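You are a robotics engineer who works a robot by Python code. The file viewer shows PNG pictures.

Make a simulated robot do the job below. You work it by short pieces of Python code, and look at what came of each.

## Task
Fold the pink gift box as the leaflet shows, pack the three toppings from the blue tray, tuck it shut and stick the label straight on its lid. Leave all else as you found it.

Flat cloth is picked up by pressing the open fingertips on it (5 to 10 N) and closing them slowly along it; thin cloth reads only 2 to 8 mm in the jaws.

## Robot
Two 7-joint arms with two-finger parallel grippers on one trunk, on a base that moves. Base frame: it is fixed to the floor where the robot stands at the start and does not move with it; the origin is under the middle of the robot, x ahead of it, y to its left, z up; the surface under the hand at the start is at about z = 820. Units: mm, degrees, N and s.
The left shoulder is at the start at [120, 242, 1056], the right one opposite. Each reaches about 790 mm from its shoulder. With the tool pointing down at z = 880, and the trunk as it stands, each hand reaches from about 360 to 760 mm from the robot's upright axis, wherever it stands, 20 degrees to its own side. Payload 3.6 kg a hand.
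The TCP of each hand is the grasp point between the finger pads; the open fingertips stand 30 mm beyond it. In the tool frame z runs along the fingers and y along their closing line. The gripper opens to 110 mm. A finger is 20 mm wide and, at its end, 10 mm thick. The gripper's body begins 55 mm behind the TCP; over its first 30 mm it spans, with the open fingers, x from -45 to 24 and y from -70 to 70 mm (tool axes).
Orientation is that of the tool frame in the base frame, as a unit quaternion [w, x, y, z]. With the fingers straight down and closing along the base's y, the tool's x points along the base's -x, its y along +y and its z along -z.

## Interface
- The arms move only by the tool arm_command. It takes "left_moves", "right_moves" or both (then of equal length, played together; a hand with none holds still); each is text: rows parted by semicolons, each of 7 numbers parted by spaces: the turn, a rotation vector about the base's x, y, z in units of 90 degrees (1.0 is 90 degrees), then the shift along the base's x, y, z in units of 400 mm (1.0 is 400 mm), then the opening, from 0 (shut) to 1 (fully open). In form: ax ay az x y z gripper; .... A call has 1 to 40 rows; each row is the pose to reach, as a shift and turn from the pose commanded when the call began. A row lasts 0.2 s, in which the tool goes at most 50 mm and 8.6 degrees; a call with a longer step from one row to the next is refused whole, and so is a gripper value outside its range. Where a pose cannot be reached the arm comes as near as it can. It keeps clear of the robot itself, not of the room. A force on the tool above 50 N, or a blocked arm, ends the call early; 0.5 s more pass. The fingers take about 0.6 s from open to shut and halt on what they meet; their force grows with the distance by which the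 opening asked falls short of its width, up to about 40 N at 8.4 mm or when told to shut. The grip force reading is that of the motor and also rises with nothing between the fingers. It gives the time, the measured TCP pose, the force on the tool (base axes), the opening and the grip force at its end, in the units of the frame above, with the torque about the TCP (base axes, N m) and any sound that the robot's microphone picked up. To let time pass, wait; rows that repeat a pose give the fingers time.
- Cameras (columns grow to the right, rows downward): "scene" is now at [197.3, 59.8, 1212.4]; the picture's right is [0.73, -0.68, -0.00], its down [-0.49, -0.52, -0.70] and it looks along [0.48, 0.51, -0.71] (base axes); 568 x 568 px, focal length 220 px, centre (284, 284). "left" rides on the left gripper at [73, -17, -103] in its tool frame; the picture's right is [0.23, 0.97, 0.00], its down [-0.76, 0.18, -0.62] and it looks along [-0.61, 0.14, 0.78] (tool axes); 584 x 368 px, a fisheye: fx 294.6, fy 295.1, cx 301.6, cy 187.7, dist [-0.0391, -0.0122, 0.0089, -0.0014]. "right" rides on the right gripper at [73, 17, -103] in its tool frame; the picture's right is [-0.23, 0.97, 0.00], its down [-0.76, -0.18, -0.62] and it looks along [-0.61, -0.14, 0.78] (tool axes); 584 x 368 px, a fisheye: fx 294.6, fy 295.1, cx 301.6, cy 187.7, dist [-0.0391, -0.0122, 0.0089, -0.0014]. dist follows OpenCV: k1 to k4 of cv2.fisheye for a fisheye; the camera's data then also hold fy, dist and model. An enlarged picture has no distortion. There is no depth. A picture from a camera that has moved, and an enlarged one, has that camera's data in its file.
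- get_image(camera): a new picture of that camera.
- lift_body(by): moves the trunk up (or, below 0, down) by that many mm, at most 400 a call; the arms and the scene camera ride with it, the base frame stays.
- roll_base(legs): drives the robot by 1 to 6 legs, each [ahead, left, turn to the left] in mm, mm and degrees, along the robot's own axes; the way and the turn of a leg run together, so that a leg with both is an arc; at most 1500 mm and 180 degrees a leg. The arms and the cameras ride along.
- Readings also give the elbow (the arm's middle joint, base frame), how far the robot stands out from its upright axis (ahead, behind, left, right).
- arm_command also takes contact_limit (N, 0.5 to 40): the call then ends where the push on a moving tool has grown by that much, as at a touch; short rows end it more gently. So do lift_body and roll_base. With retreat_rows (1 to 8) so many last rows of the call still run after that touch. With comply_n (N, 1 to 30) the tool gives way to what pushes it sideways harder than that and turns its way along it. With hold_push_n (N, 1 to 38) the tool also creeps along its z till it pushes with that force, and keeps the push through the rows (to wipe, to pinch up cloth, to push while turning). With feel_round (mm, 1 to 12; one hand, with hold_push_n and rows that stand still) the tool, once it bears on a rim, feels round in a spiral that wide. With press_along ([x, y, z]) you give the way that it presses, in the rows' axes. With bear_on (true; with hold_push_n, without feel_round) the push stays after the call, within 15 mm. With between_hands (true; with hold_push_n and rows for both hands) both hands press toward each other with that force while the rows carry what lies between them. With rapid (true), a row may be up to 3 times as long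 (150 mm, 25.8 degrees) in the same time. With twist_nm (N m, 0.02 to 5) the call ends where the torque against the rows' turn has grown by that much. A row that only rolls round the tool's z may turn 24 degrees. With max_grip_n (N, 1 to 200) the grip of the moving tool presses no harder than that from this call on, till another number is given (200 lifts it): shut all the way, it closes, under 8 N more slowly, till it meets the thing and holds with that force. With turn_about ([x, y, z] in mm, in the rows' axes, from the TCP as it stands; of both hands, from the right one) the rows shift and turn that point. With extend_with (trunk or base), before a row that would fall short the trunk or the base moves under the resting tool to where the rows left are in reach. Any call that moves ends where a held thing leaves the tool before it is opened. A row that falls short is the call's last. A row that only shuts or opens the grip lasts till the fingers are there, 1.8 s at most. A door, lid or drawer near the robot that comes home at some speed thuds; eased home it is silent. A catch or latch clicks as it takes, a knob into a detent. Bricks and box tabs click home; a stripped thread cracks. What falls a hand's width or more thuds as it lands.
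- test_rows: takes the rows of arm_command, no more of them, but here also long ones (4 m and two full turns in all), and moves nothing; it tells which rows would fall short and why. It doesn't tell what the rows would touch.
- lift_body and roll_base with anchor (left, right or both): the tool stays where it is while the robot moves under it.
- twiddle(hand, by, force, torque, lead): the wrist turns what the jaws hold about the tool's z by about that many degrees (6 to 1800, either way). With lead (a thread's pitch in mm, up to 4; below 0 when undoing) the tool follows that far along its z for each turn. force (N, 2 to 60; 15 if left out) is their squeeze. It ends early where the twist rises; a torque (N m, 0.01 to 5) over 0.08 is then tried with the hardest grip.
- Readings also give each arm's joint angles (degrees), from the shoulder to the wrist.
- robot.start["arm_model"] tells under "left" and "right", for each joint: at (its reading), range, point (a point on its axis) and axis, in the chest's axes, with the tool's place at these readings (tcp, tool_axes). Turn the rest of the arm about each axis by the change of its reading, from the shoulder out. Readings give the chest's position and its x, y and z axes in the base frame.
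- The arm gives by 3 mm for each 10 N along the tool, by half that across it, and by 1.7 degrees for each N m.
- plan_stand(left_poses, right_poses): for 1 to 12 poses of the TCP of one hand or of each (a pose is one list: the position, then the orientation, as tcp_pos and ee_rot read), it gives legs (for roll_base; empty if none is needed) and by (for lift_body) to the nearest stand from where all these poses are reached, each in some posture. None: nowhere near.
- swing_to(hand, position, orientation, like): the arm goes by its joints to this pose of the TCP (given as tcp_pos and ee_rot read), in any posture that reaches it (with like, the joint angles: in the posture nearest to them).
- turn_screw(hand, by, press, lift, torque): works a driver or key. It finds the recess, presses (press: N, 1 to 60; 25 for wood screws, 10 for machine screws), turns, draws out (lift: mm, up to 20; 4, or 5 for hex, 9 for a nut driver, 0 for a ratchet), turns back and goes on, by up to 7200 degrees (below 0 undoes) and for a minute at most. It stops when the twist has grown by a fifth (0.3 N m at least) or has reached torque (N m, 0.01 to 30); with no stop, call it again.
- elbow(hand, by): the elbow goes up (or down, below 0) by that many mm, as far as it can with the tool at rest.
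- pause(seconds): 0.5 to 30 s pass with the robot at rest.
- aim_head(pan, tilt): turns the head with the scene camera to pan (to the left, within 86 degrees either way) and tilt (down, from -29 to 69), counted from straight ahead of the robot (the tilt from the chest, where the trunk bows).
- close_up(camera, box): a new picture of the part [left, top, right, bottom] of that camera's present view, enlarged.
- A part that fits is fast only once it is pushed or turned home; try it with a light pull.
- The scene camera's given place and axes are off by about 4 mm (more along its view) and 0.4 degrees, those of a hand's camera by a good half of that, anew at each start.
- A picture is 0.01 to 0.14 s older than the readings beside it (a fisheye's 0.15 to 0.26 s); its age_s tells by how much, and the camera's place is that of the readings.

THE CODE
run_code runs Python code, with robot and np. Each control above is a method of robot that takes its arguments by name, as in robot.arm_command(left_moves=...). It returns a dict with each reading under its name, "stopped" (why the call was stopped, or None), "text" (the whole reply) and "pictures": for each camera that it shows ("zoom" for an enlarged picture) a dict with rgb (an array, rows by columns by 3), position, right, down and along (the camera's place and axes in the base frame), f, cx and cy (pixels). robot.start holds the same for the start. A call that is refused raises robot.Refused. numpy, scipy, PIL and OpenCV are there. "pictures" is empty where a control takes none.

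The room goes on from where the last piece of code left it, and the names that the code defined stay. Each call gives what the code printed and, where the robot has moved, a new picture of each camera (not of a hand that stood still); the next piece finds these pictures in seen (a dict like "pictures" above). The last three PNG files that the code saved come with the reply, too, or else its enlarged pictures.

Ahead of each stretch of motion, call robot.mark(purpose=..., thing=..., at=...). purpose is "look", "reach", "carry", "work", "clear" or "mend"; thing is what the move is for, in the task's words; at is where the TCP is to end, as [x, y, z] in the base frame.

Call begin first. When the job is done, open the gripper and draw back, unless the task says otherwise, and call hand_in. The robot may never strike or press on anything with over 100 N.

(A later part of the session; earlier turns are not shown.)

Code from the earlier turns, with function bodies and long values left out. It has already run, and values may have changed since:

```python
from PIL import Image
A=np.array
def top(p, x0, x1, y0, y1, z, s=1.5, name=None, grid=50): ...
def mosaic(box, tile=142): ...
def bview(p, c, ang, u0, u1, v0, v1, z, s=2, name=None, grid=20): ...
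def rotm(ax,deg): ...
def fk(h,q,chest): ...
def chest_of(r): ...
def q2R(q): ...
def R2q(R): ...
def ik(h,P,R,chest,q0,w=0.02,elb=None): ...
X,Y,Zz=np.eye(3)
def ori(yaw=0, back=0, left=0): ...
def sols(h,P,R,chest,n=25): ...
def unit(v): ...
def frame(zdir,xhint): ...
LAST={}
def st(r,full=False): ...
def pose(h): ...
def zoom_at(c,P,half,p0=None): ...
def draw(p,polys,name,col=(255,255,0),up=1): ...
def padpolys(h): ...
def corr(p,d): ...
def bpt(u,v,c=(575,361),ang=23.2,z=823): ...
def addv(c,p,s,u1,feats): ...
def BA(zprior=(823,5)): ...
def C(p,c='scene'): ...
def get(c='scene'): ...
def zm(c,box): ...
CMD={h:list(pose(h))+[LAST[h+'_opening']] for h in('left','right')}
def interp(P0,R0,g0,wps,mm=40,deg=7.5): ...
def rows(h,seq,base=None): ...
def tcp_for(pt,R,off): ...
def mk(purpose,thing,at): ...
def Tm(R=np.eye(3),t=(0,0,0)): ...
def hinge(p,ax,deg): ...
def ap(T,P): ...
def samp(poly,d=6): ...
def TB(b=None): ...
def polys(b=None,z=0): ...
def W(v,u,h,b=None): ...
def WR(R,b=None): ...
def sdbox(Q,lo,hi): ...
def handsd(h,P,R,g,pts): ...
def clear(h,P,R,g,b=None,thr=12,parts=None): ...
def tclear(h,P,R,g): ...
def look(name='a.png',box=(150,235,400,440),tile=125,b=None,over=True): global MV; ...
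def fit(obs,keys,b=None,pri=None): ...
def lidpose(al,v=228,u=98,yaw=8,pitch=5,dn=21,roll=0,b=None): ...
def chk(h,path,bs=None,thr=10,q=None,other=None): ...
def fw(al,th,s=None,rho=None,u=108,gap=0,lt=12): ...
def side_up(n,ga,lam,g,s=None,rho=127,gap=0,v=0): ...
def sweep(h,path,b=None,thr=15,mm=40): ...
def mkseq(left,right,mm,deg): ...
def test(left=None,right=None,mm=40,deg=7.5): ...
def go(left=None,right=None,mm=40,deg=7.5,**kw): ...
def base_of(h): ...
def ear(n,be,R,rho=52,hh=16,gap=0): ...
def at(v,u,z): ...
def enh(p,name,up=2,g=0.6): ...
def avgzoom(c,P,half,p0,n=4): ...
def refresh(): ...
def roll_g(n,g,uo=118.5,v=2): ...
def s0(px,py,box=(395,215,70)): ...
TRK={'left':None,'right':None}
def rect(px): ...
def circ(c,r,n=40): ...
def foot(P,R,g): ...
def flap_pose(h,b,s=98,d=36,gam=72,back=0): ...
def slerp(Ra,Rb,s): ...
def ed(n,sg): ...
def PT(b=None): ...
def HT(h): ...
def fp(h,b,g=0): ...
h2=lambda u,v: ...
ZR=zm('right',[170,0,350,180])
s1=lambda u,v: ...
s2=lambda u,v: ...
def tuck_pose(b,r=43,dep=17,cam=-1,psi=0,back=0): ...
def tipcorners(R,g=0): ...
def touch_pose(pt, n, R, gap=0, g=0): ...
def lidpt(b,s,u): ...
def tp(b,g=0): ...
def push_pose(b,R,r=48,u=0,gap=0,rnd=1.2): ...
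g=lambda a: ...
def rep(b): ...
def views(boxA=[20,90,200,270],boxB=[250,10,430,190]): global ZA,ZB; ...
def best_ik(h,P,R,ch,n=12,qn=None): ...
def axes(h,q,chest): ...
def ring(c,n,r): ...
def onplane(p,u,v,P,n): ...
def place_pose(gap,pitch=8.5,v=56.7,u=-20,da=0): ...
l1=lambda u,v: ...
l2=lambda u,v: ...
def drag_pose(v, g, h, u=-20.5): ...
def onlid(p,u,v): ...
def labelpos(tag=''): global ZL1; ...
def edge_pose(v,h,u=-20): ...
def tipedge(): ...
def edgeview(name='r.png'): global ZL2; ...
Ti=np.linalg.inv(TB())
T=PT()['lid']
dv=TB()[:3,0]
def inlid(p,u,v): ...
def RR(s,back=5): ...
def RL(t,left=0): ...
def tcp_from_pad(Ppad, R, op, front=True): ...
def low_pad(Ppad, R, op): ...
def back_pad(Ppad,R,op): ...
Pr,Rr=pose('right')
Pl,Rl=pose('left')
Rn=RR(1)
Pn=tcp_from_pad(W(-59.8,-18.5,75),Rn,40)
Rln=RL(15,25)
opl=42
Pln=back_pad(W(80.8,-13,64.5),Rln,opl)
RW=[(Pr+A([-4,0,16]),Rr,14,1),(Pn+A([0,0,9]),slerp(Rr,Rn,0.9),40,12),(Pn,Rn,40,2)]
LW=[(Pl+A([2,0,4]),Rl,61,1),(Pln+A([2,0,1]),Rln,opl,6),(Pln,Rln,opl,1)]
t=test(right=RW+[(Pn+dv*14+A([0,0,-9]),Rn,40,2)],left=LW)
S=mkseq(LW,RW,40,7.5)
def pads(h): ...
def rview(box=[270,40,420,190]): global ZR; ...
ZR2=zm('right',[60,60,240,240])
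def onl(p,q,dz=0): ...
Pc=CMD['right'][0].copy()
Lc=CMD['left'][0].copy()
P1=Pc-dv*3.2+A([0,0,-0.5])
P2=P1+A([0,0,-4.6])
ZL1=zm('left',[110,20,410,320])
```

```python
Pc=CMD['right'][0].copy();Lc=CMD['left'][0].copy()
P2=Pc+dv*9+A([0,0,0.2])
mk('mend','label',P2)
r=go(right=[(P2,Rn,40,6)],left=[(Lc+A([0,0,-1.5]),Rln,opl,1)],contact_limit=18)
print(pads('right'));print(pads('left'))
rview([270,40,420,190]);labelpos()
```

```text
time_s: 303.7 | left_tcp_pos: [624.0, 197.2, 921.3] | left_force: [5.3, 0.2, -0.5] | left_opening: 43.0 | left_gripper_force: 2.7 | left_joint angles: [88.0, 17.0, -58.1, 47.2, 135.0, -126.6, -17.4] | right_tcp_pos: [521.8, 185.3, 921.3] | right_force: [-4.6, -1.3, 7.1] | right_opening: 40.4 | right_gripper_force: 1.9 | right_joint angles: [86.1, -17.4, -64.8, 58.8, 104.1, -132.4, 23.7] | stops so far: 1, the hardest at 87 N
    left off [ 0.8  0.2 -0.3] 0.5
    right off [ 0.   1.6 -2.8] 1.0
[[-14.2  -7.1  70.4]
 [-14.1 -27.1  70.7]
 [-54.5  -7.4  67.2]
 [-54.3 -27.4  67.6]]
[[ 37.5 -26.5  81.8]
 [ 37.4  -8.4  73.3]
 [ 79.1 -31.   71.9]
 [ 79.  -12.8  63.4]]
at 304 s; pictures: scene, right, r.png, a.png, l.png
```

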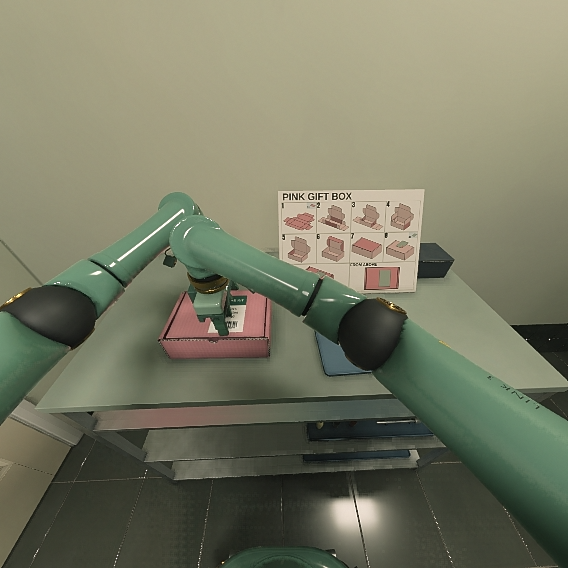

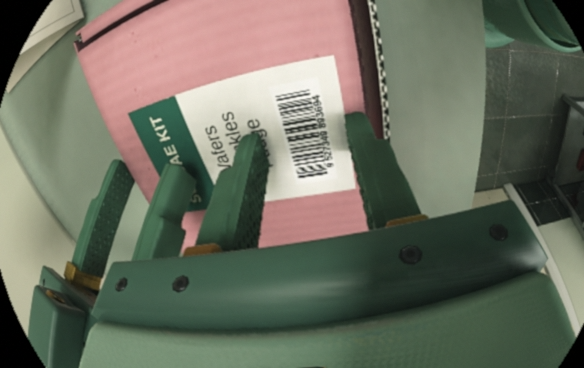

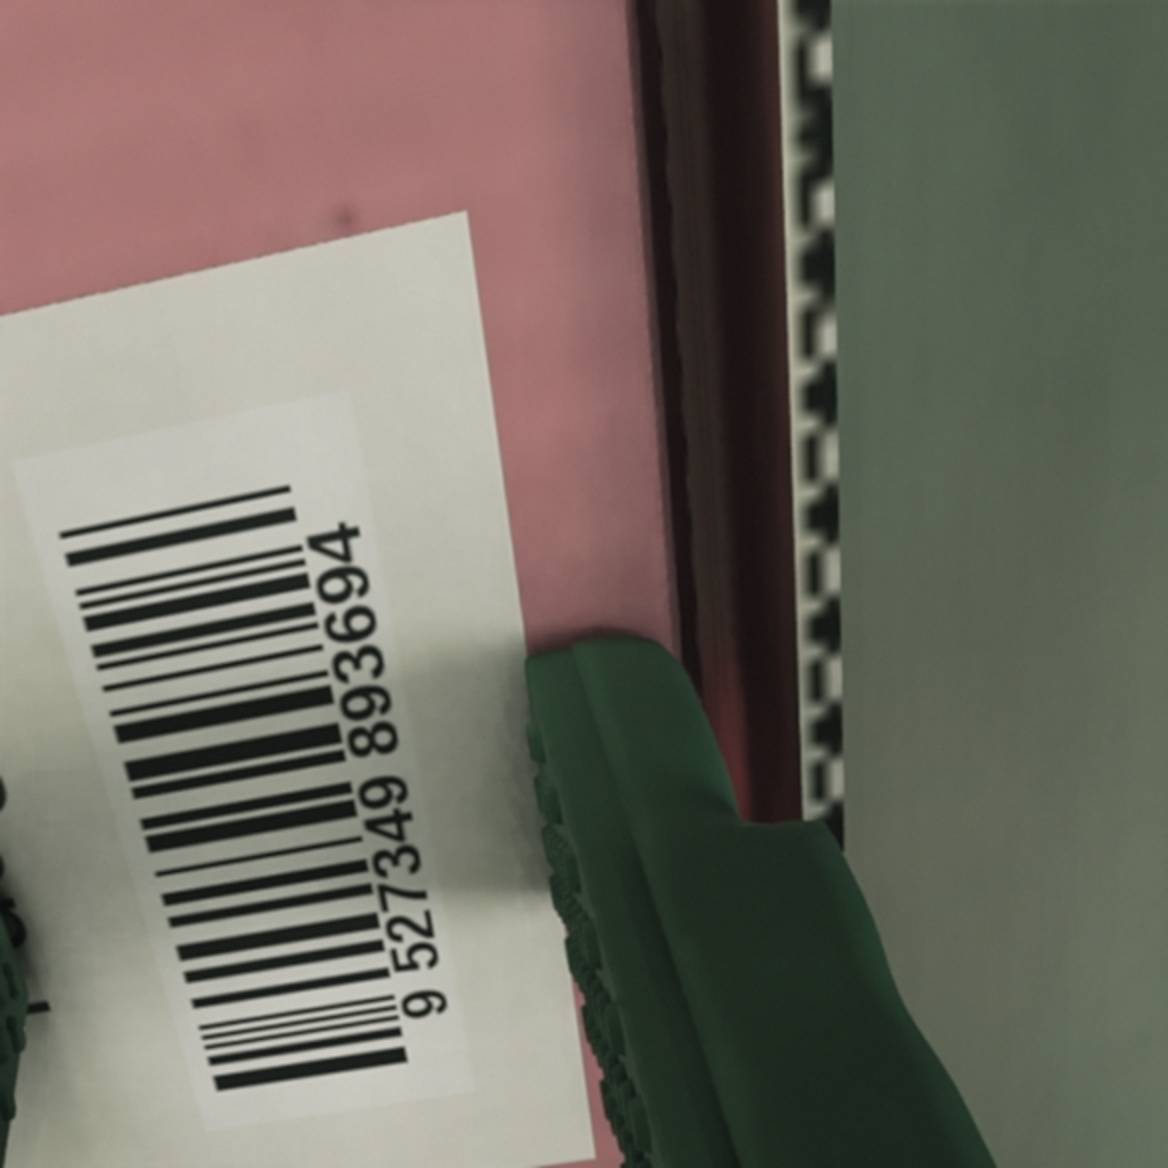

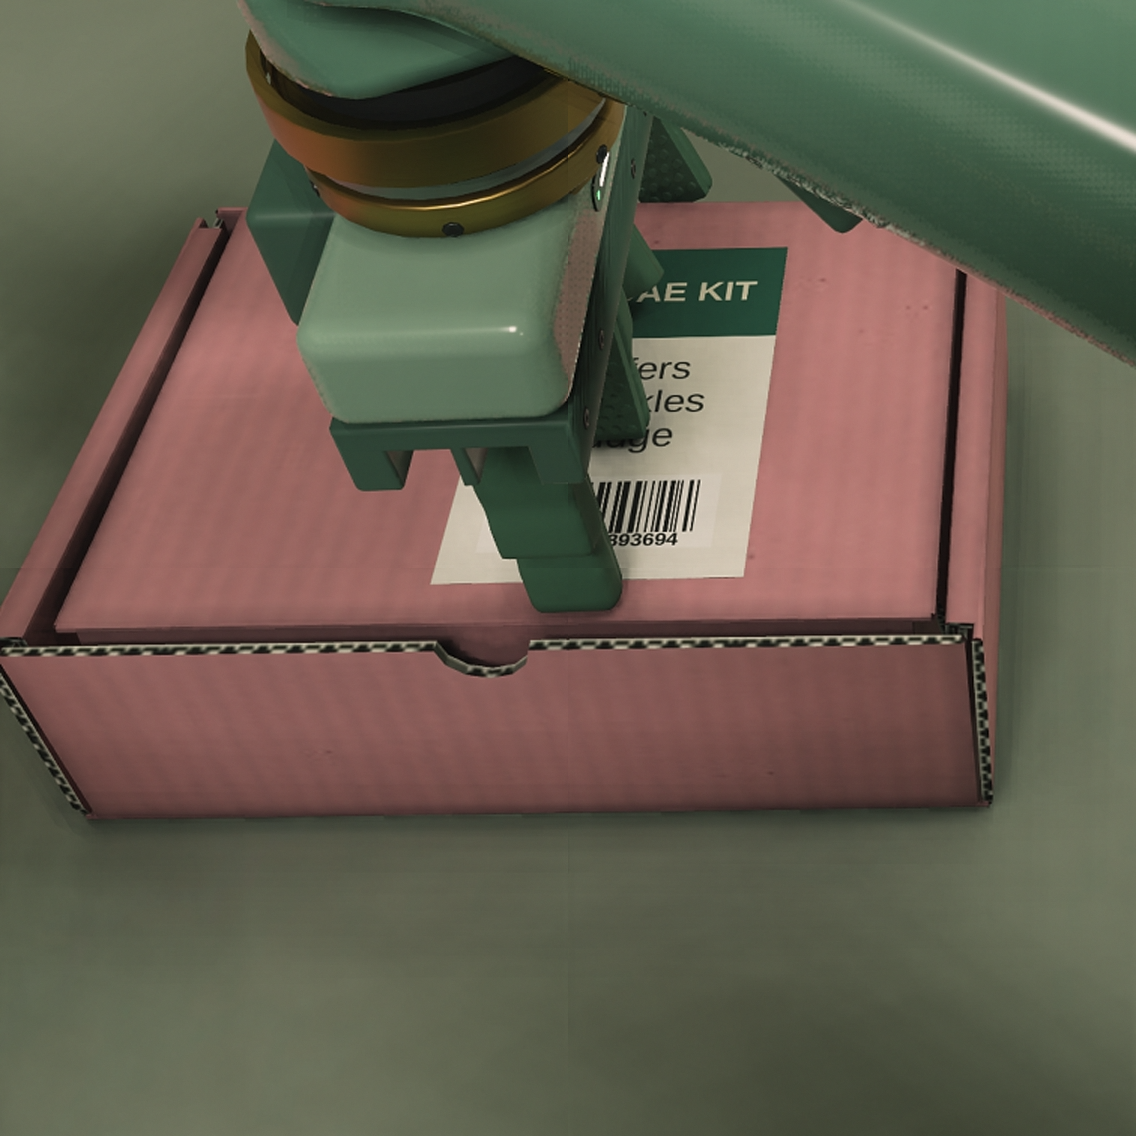

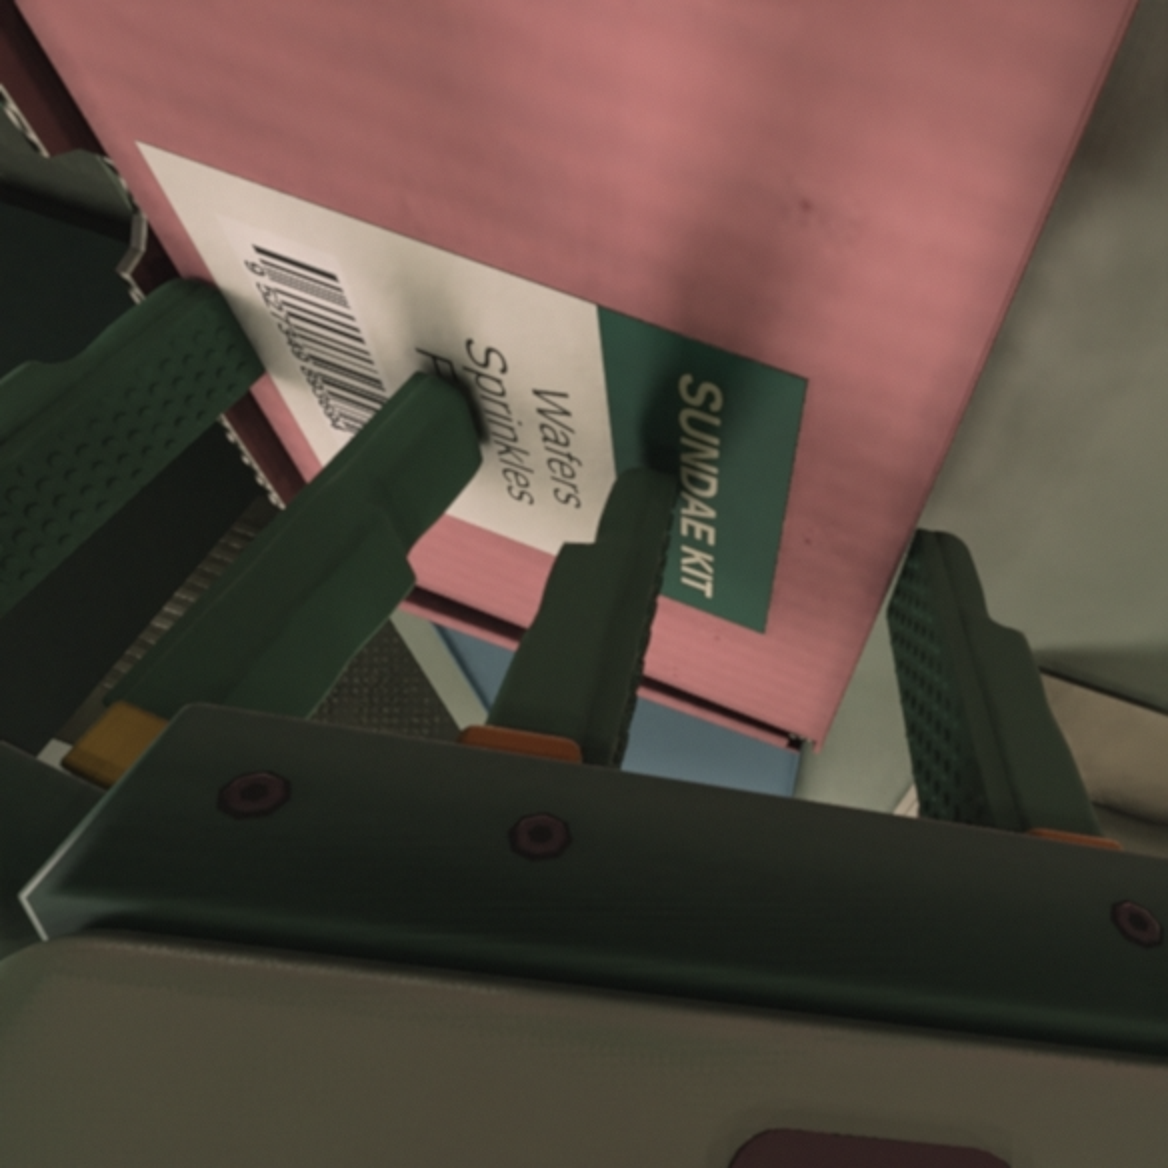

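```python
def onm(q,dz=0): return ap(Ti,onplane(MV,*q,ap(T,[200,0,-3.7-dz]),T[:3,2]))
def ang(a,b): return round(float(np.degrees(np.arctan2(-(a[0]-b[0]),a[1]-b[1]))),2)
n1,n2,f2=onm((431,584)),onm((743,576)),onm((787,247));l1,l2=onm((55,631),-.7),onm((932,616),-.7);b1,b2=onm((222,209),-.7),onm((795,201),-.7)
print(np.round([n1,n2,f2,l1,l2,b1,b2],1));print('label near',ang(n1,n2),'label side',np.degrees(np.arctan2(f2[1]-n2[1],f2[0]-n2[0])),'lid front',ang(l1,l2),'lid back',ang(b1,b2))
def dist(p,a,b):
    d=(b-a)[:2];d/=np.linalg.norm(d);q=(p-a)[:2];return round(abs(q[0]*d[1]-q[1]*d[0]),1)
print('front margins',dist(n1,l1,l2),dist(n2,l1,l2),'back',dist(f2,b1,b2),'lid len',dist(l2,b1,b2))
ZR=zm('right',[50,0,400,300]);Image.fromarray(ZR['rgb']).resize((1168,1168),Image.BICUBIC).save('r.png')
z=zm('scene',[345,258,405,296]);Image.fromarray(z['rgb']).resize((1136,1136),Image.BICUBIC).save('lf.png')
```

```text
[[ -55.3   18.9   68.4]
 [ -55.3  -56.4   68.4]
 [  58.1  -56.7   72.3]
 [ -65.5  105.5   67.3]
 [ -67.7 -102.8   67.2]
 [  79.6  109.8   72.4]
 [  77.9  -57.2   72.3]]
label near -0.0 label side -0.1657994983719845 lid front -0.62 lid back -0.58
front margins 11.1 12.0 back 19.8 lid len 145.2
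at 304 s; pictures: r.png, lf.png
```

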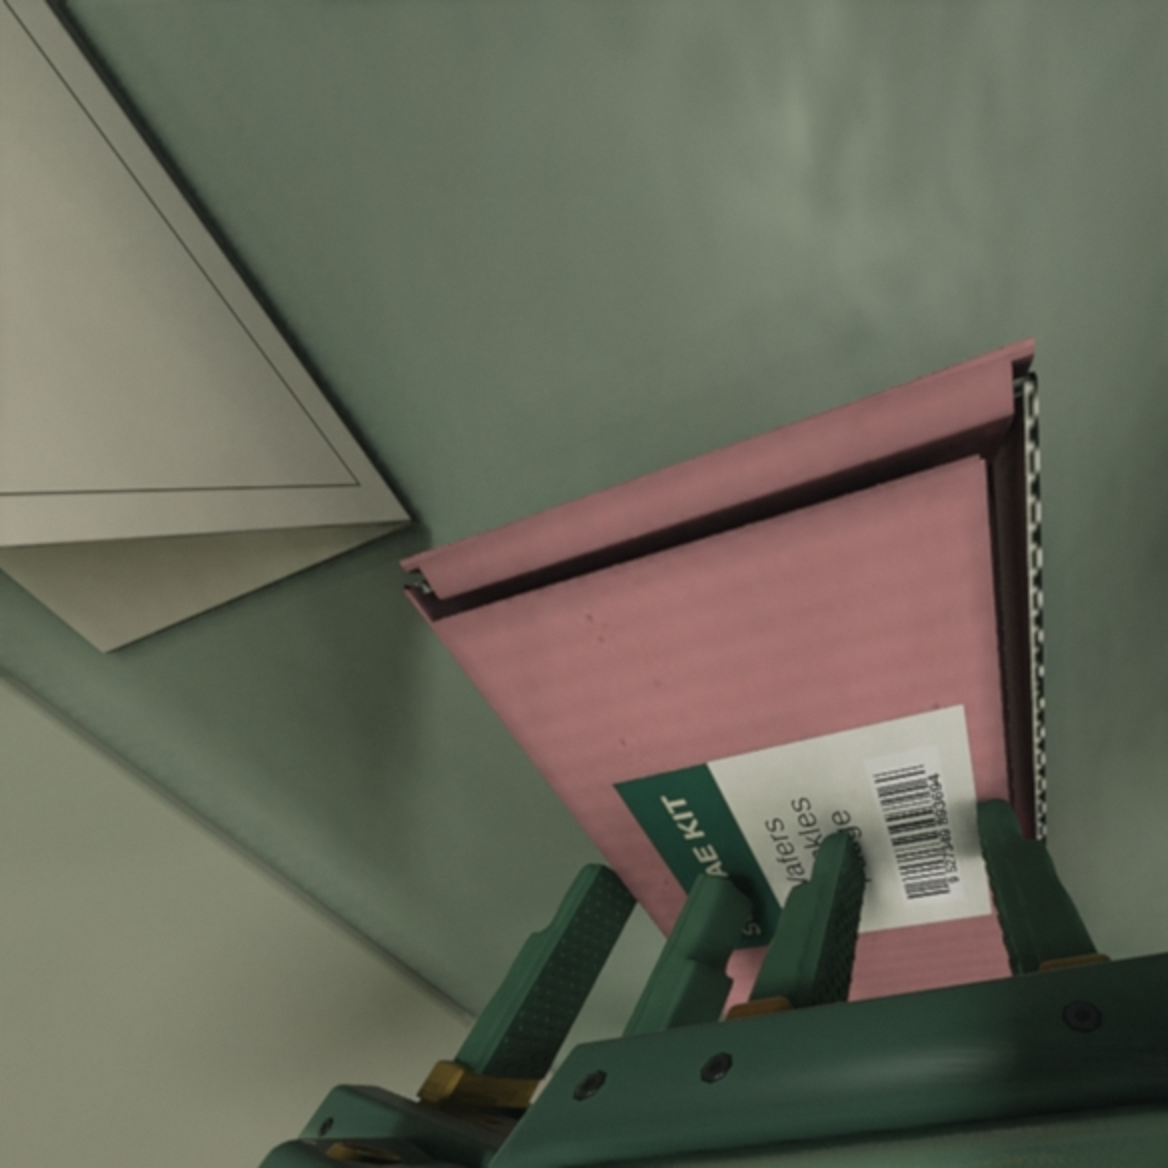

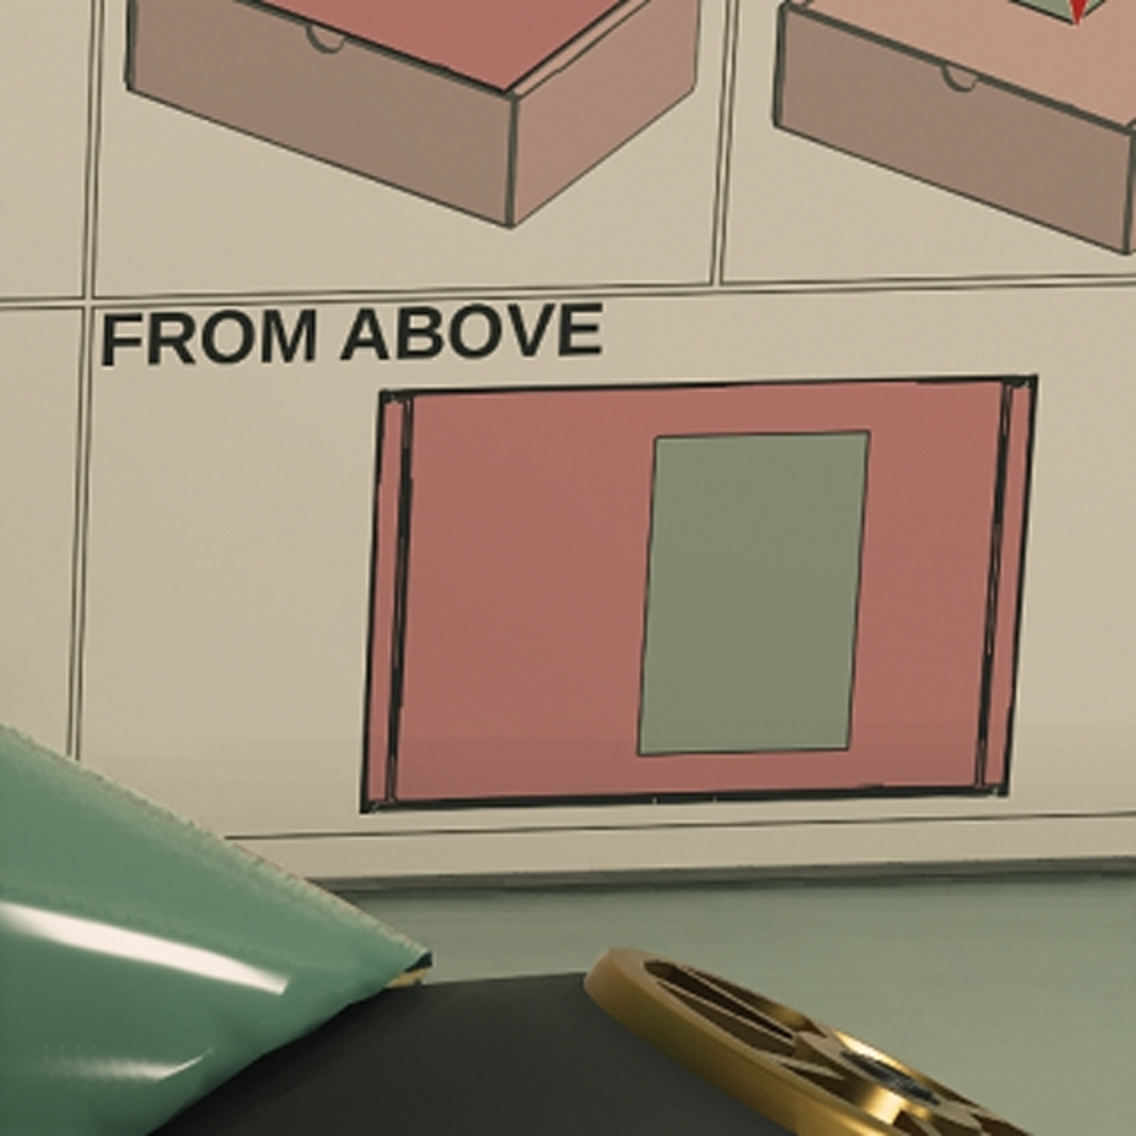

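```python
Pc=CMD['right'][0].copy()
Rn2=rotm(Zz,-0.6)@Rn
P2=Pc+dv*2.8+A([0,-0.6,0.4])
mk('mend','label',P2)
r=go(right=[(P2,Rn2,40,2)],contact_limit=18)
print(pads('right'));print(pads('left'))
rview([270,40,420,190]);look('a.png',(160,268,285,360),tile=63,over=False)
```

```text
time_s: 304.3 | left_tcp_pos: [623.7, 197.3, 921.2] | left_force: [5.6, -0.2, -0.4] | left_opening: 43.0 | right_tcp_pos: [522.6, 185.2, 921.3] | right_force: [-4.6, 1.4, 6.4] | right_opening: 40.4 | right_gripper_force: 2.6 | right_joint angles: [86.2, -17.2, -64.6, 58.5, 103.6, -132.0, 23.3] | stops so far: 1, the hardest at 87 N
    right off [-2.   2.1 -3.2] 0.9
[[-13.3  -7.2  70.5]
 [-13.3 -27.2  70.7]
 [-53.6  -7.3  67.3]
 [-53.6 -27.3  67.5]]
[[ 37.2 -26.5  81.7]
 [ 37.1  -8.4  73.3]
 [ 78.8 -30.8  71.8]
 [ 78.7 -12.7  63.3]]
at 304 s; pictures: scene, r.png, a.png
```

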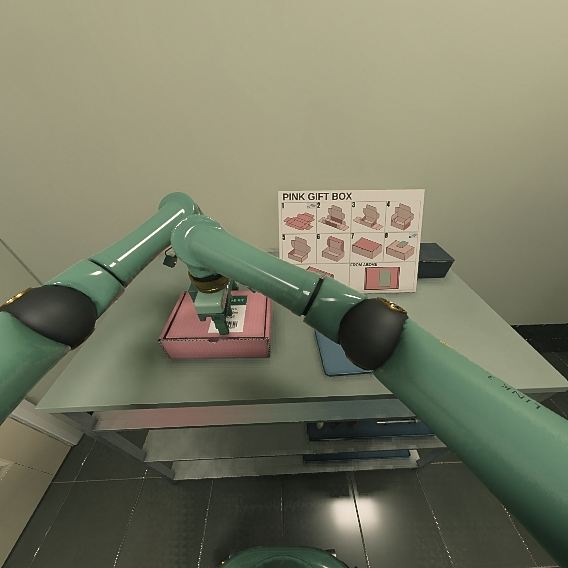

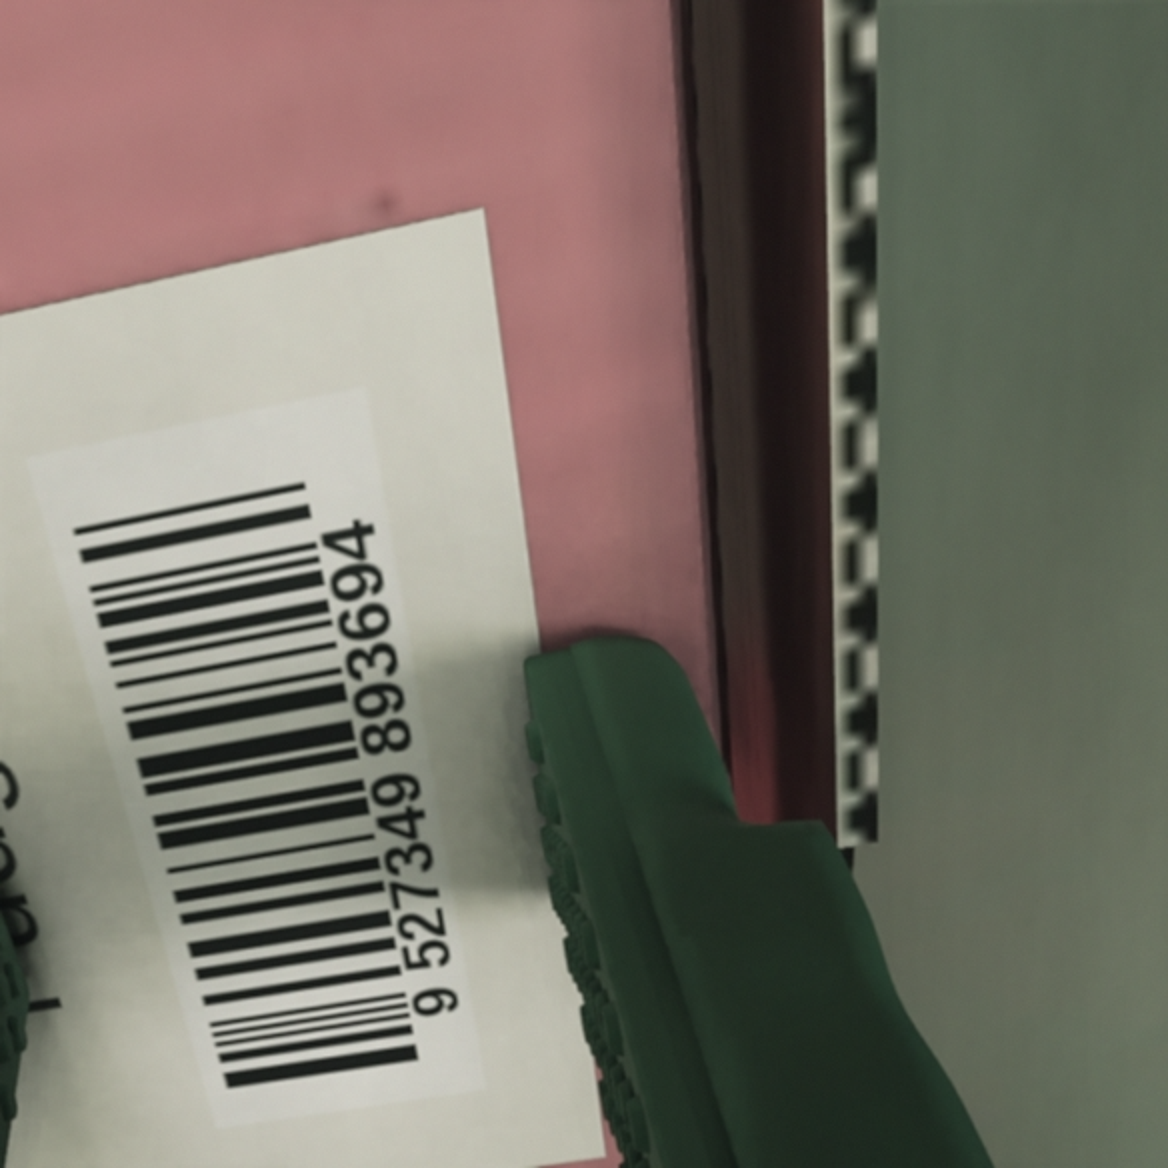

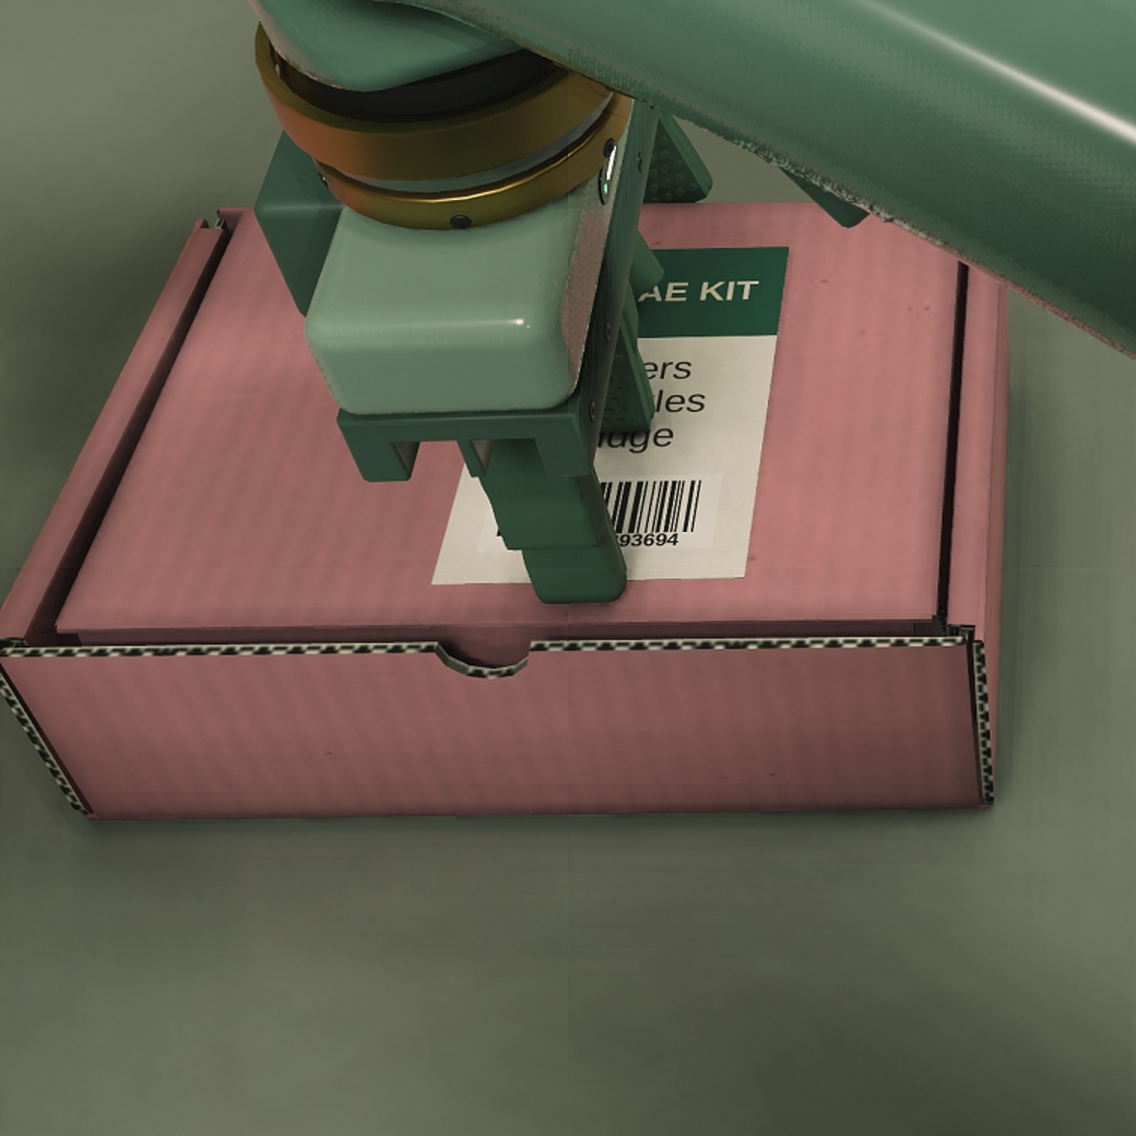

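```python
Pc=CMD['right'][0].copy();Lc=CMD['left'][0].copy()
Rp=rotm(Zz,-0.6)@RR(1,2.2)
Pa=Pc+dv*12+A([0,-1.5,4.5]);Pb=Pa+A([0,0,-8])
RW=[(Pc+A([-0.8,0,4.5]),Rn2,40,1),(Pa,Rp,40,2),(Pb,Rp,40,3),(Pb,Rp,40,4)]
LW=[(Lc+dv*1.2,Rln,opl,3),(Lc+dv*1.2+A([0,0,-4]),Rln,opl,3)]
t=test(right=RW,left=LW)
if 'every row' in t:
    mk('work','label',Pb)
    r=go(right=RW,left=LW)
    print(pads('right'));print(pads('left'))
    rview([120,30,420,240]);labelpos()
```

```text
10 rows: every row is in reach
time_s: 306.4 | left_tcp_pos: [624.6, 198.5, 918.5] | left_force: [10.4, -0.7, -1.7] | left_mean force: [10.27, 0.47, -1.79] | left_opening: 42.7 | left_gripper_force: 0.1 | left_joint angles: [88.5, 15.6, -58.4, 43.4, 136.2, -128.3, -18.3] | right_tcp_pos: [536.3, 183.4, 922.2] | right_force: [-9.3, 0.5, 11.6] | right_mean force: [-8.96, 0.69, 12.52] | right_opening: 40.0 | right_gripper_force: 0.0 | right_joint angles: [87.1, -18.9, -62.9, 52.4, 101.9, -130.1, 17.8] | stops so far: 1, the hardest at 87 N
    left off [0.2 1.4 0.9] 1.2
    right off [-0.3  1.5  1.2] 1.5
[[ -0.6  -9.1  70.9]
 [ -0.4 -29.1  71.1]
 [-40.5  -9.4  68.6]
 [-40.3 -29.4  68.8]]
[[ 37.7 -25.2  79.7]
 [ 37.6  -7.1  71.2]
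 [ 78.8 -29.9  68.9]
 [ 78.6 -11.8  60.4]]
at 306 s; pictures: scene, right, r.png, a.png, l.png
```

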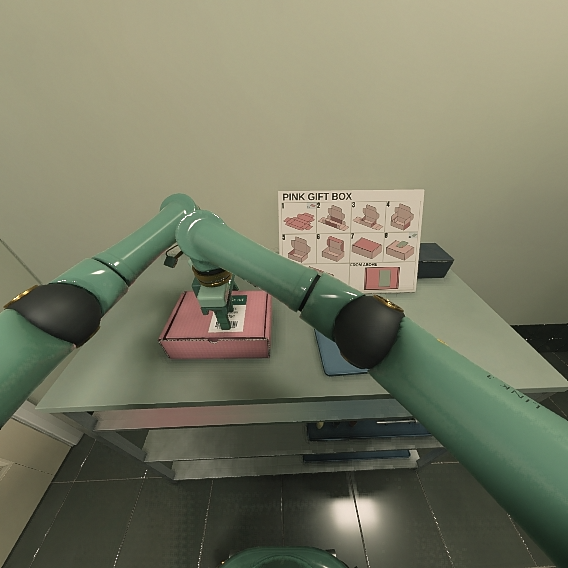

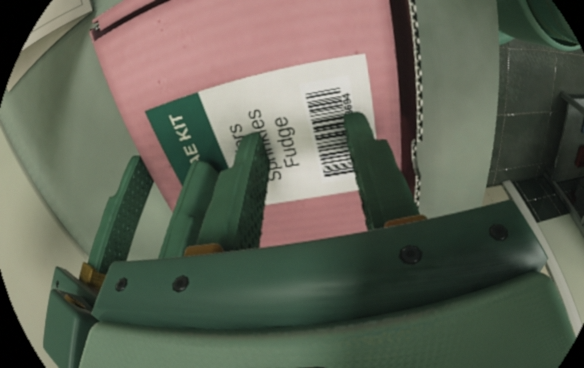

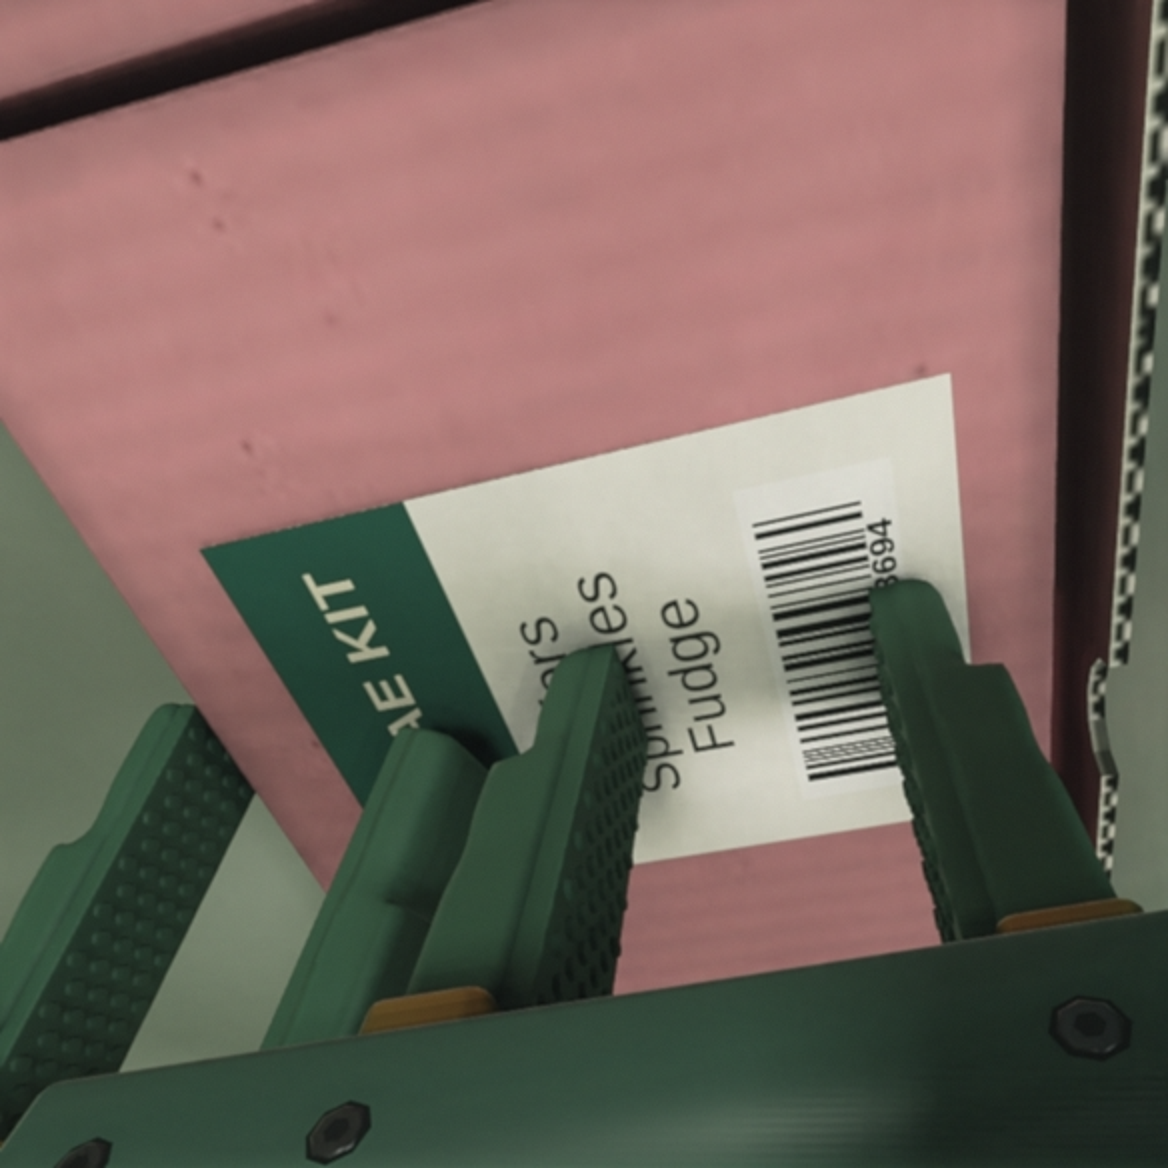

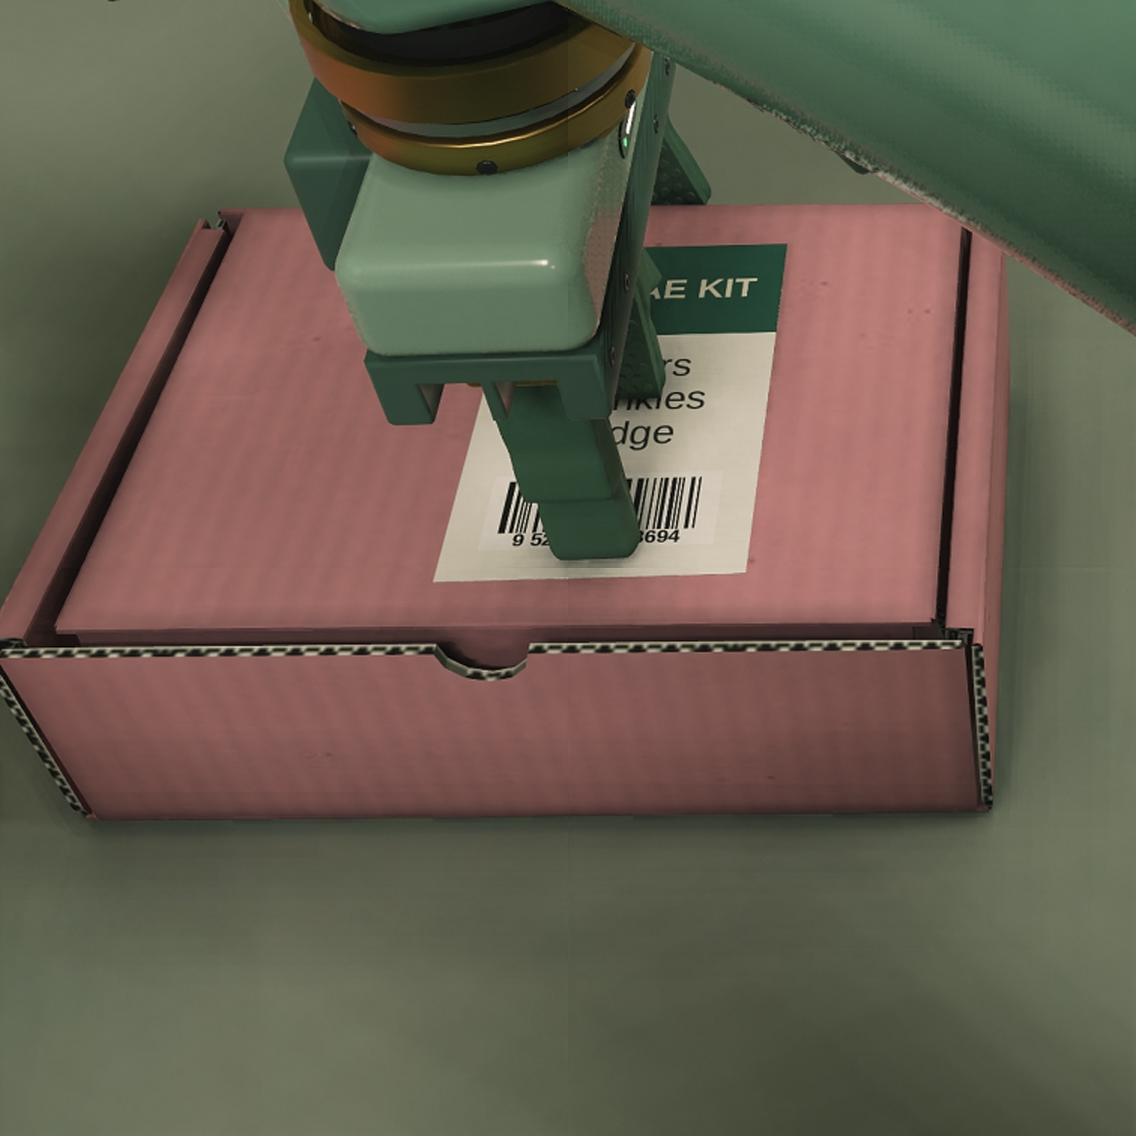

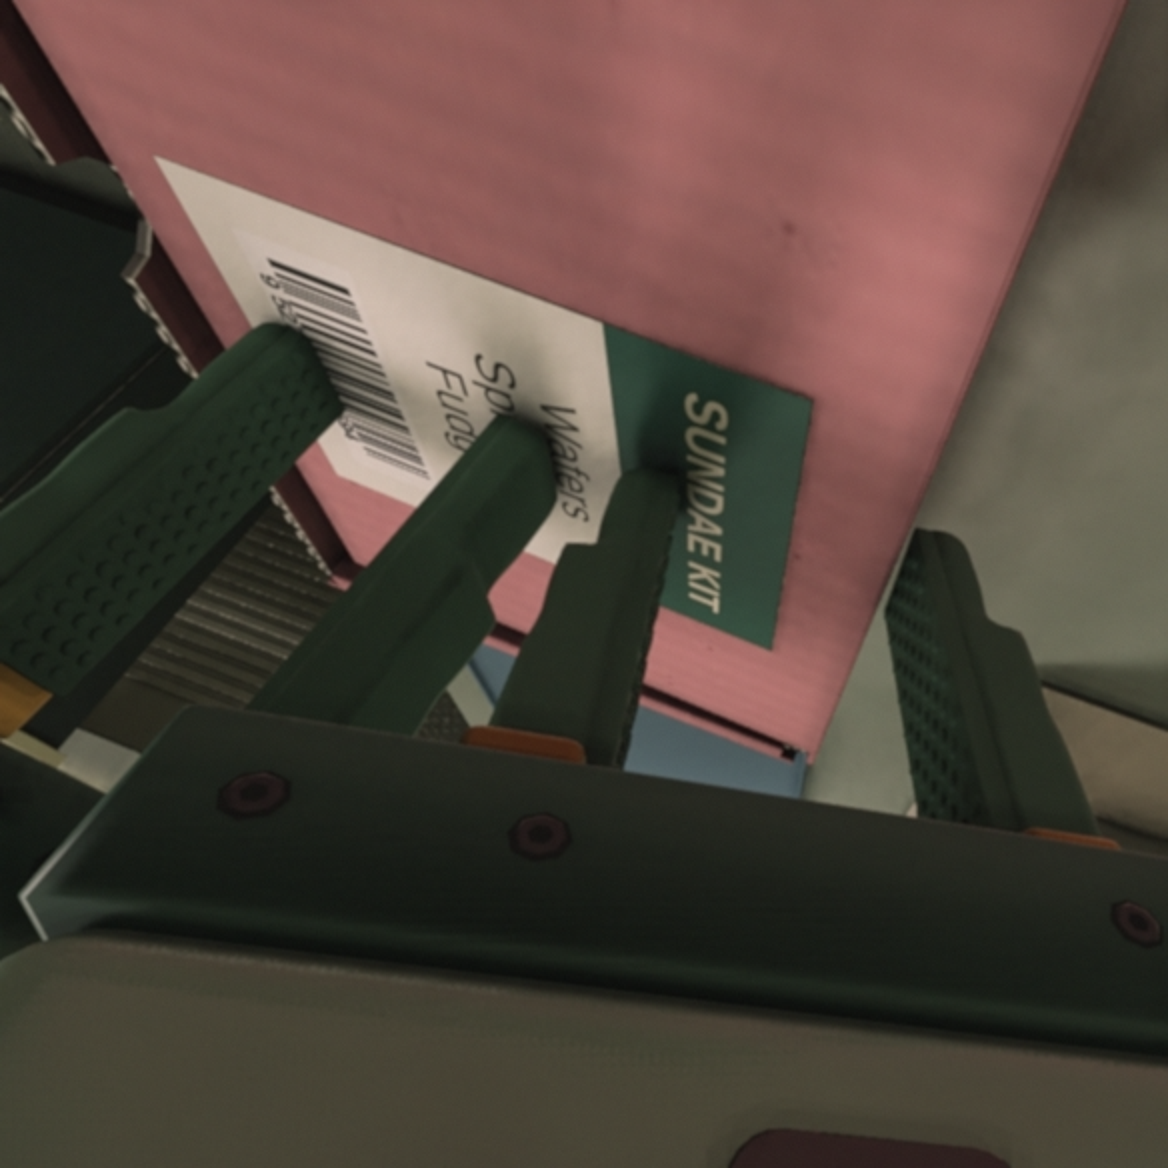

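```python
n1,n2,f2=onm((434,581)),onm((746,572)),onm((787,244));l1,l2=onm((57,632),-.7),onm((932,620),-.7);b1,b2=onm((224,209),-.7),onm((935,204),-.7)
print('label near',ang(n1,n2),'label side',np.degrees(np.arctan2(f2[1]-n2[1],f2[0]-n2[0])),'lid front',ang(l1,l2),'lid back',ang(b1,b2))
print('front margins',dist(n1,l1,l2),dist(n2,l1,l2),'back',dist(f2,b1,b2))
print({k:LAST[k] for k in LAST if 'ft' in k or 'torque' in k})
for c,n in(('left','l.png'),('right','r.png')):
    Image.fromarray(get(c)['rgb']).resize((1168,736),Image.BICUBIC).save(n)
z=zm('scene',[180,235,260,315]);Image.fromarray(z['rgb']).resize((1136,1136),Image.BICUBIC).save('s.png')
```

```text
label near 0.24 label side 0.20750109039169032 lid front -0.84 lid back -1.14
front margins 12.7 14.1 back 16.9
{'left_tcp_pos': [624.6, 198.5, 918.5], 'left_ee_rot': [0.06, 0.694, 0.673, -0.25], 'left_force': [10.4, -0.7, -1.7], 'left_ft_torque': [-0.08, 0.67, -0.13], 'left_opening': 42.7, 'left_gripper_force': 0.1, 'left_joint angles': [88.5, 15.6, -58.4, 43.4, 136.2, -128.3, -18.3], 'left_elbow': [399.5, 361.6, 1055.7], 'right_ft_torque': [0.17, -0.6, 0.3], 'trunk travel left (down, up)': [-232.0, 531.0], 'left_mean force': [10.27, 0.47, -1.79], "left joints allow a turn about the tool's z of": [170.0, -210.0], 'left_still pressing with': 10, 'stopped in row 5 (left hand)': "the force on the tool changed by as much as was asked; the commanded pose now lies on the row's line, as far along as the tool got"}
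at 306 s; pictures: l.png, r.png, s.png
```

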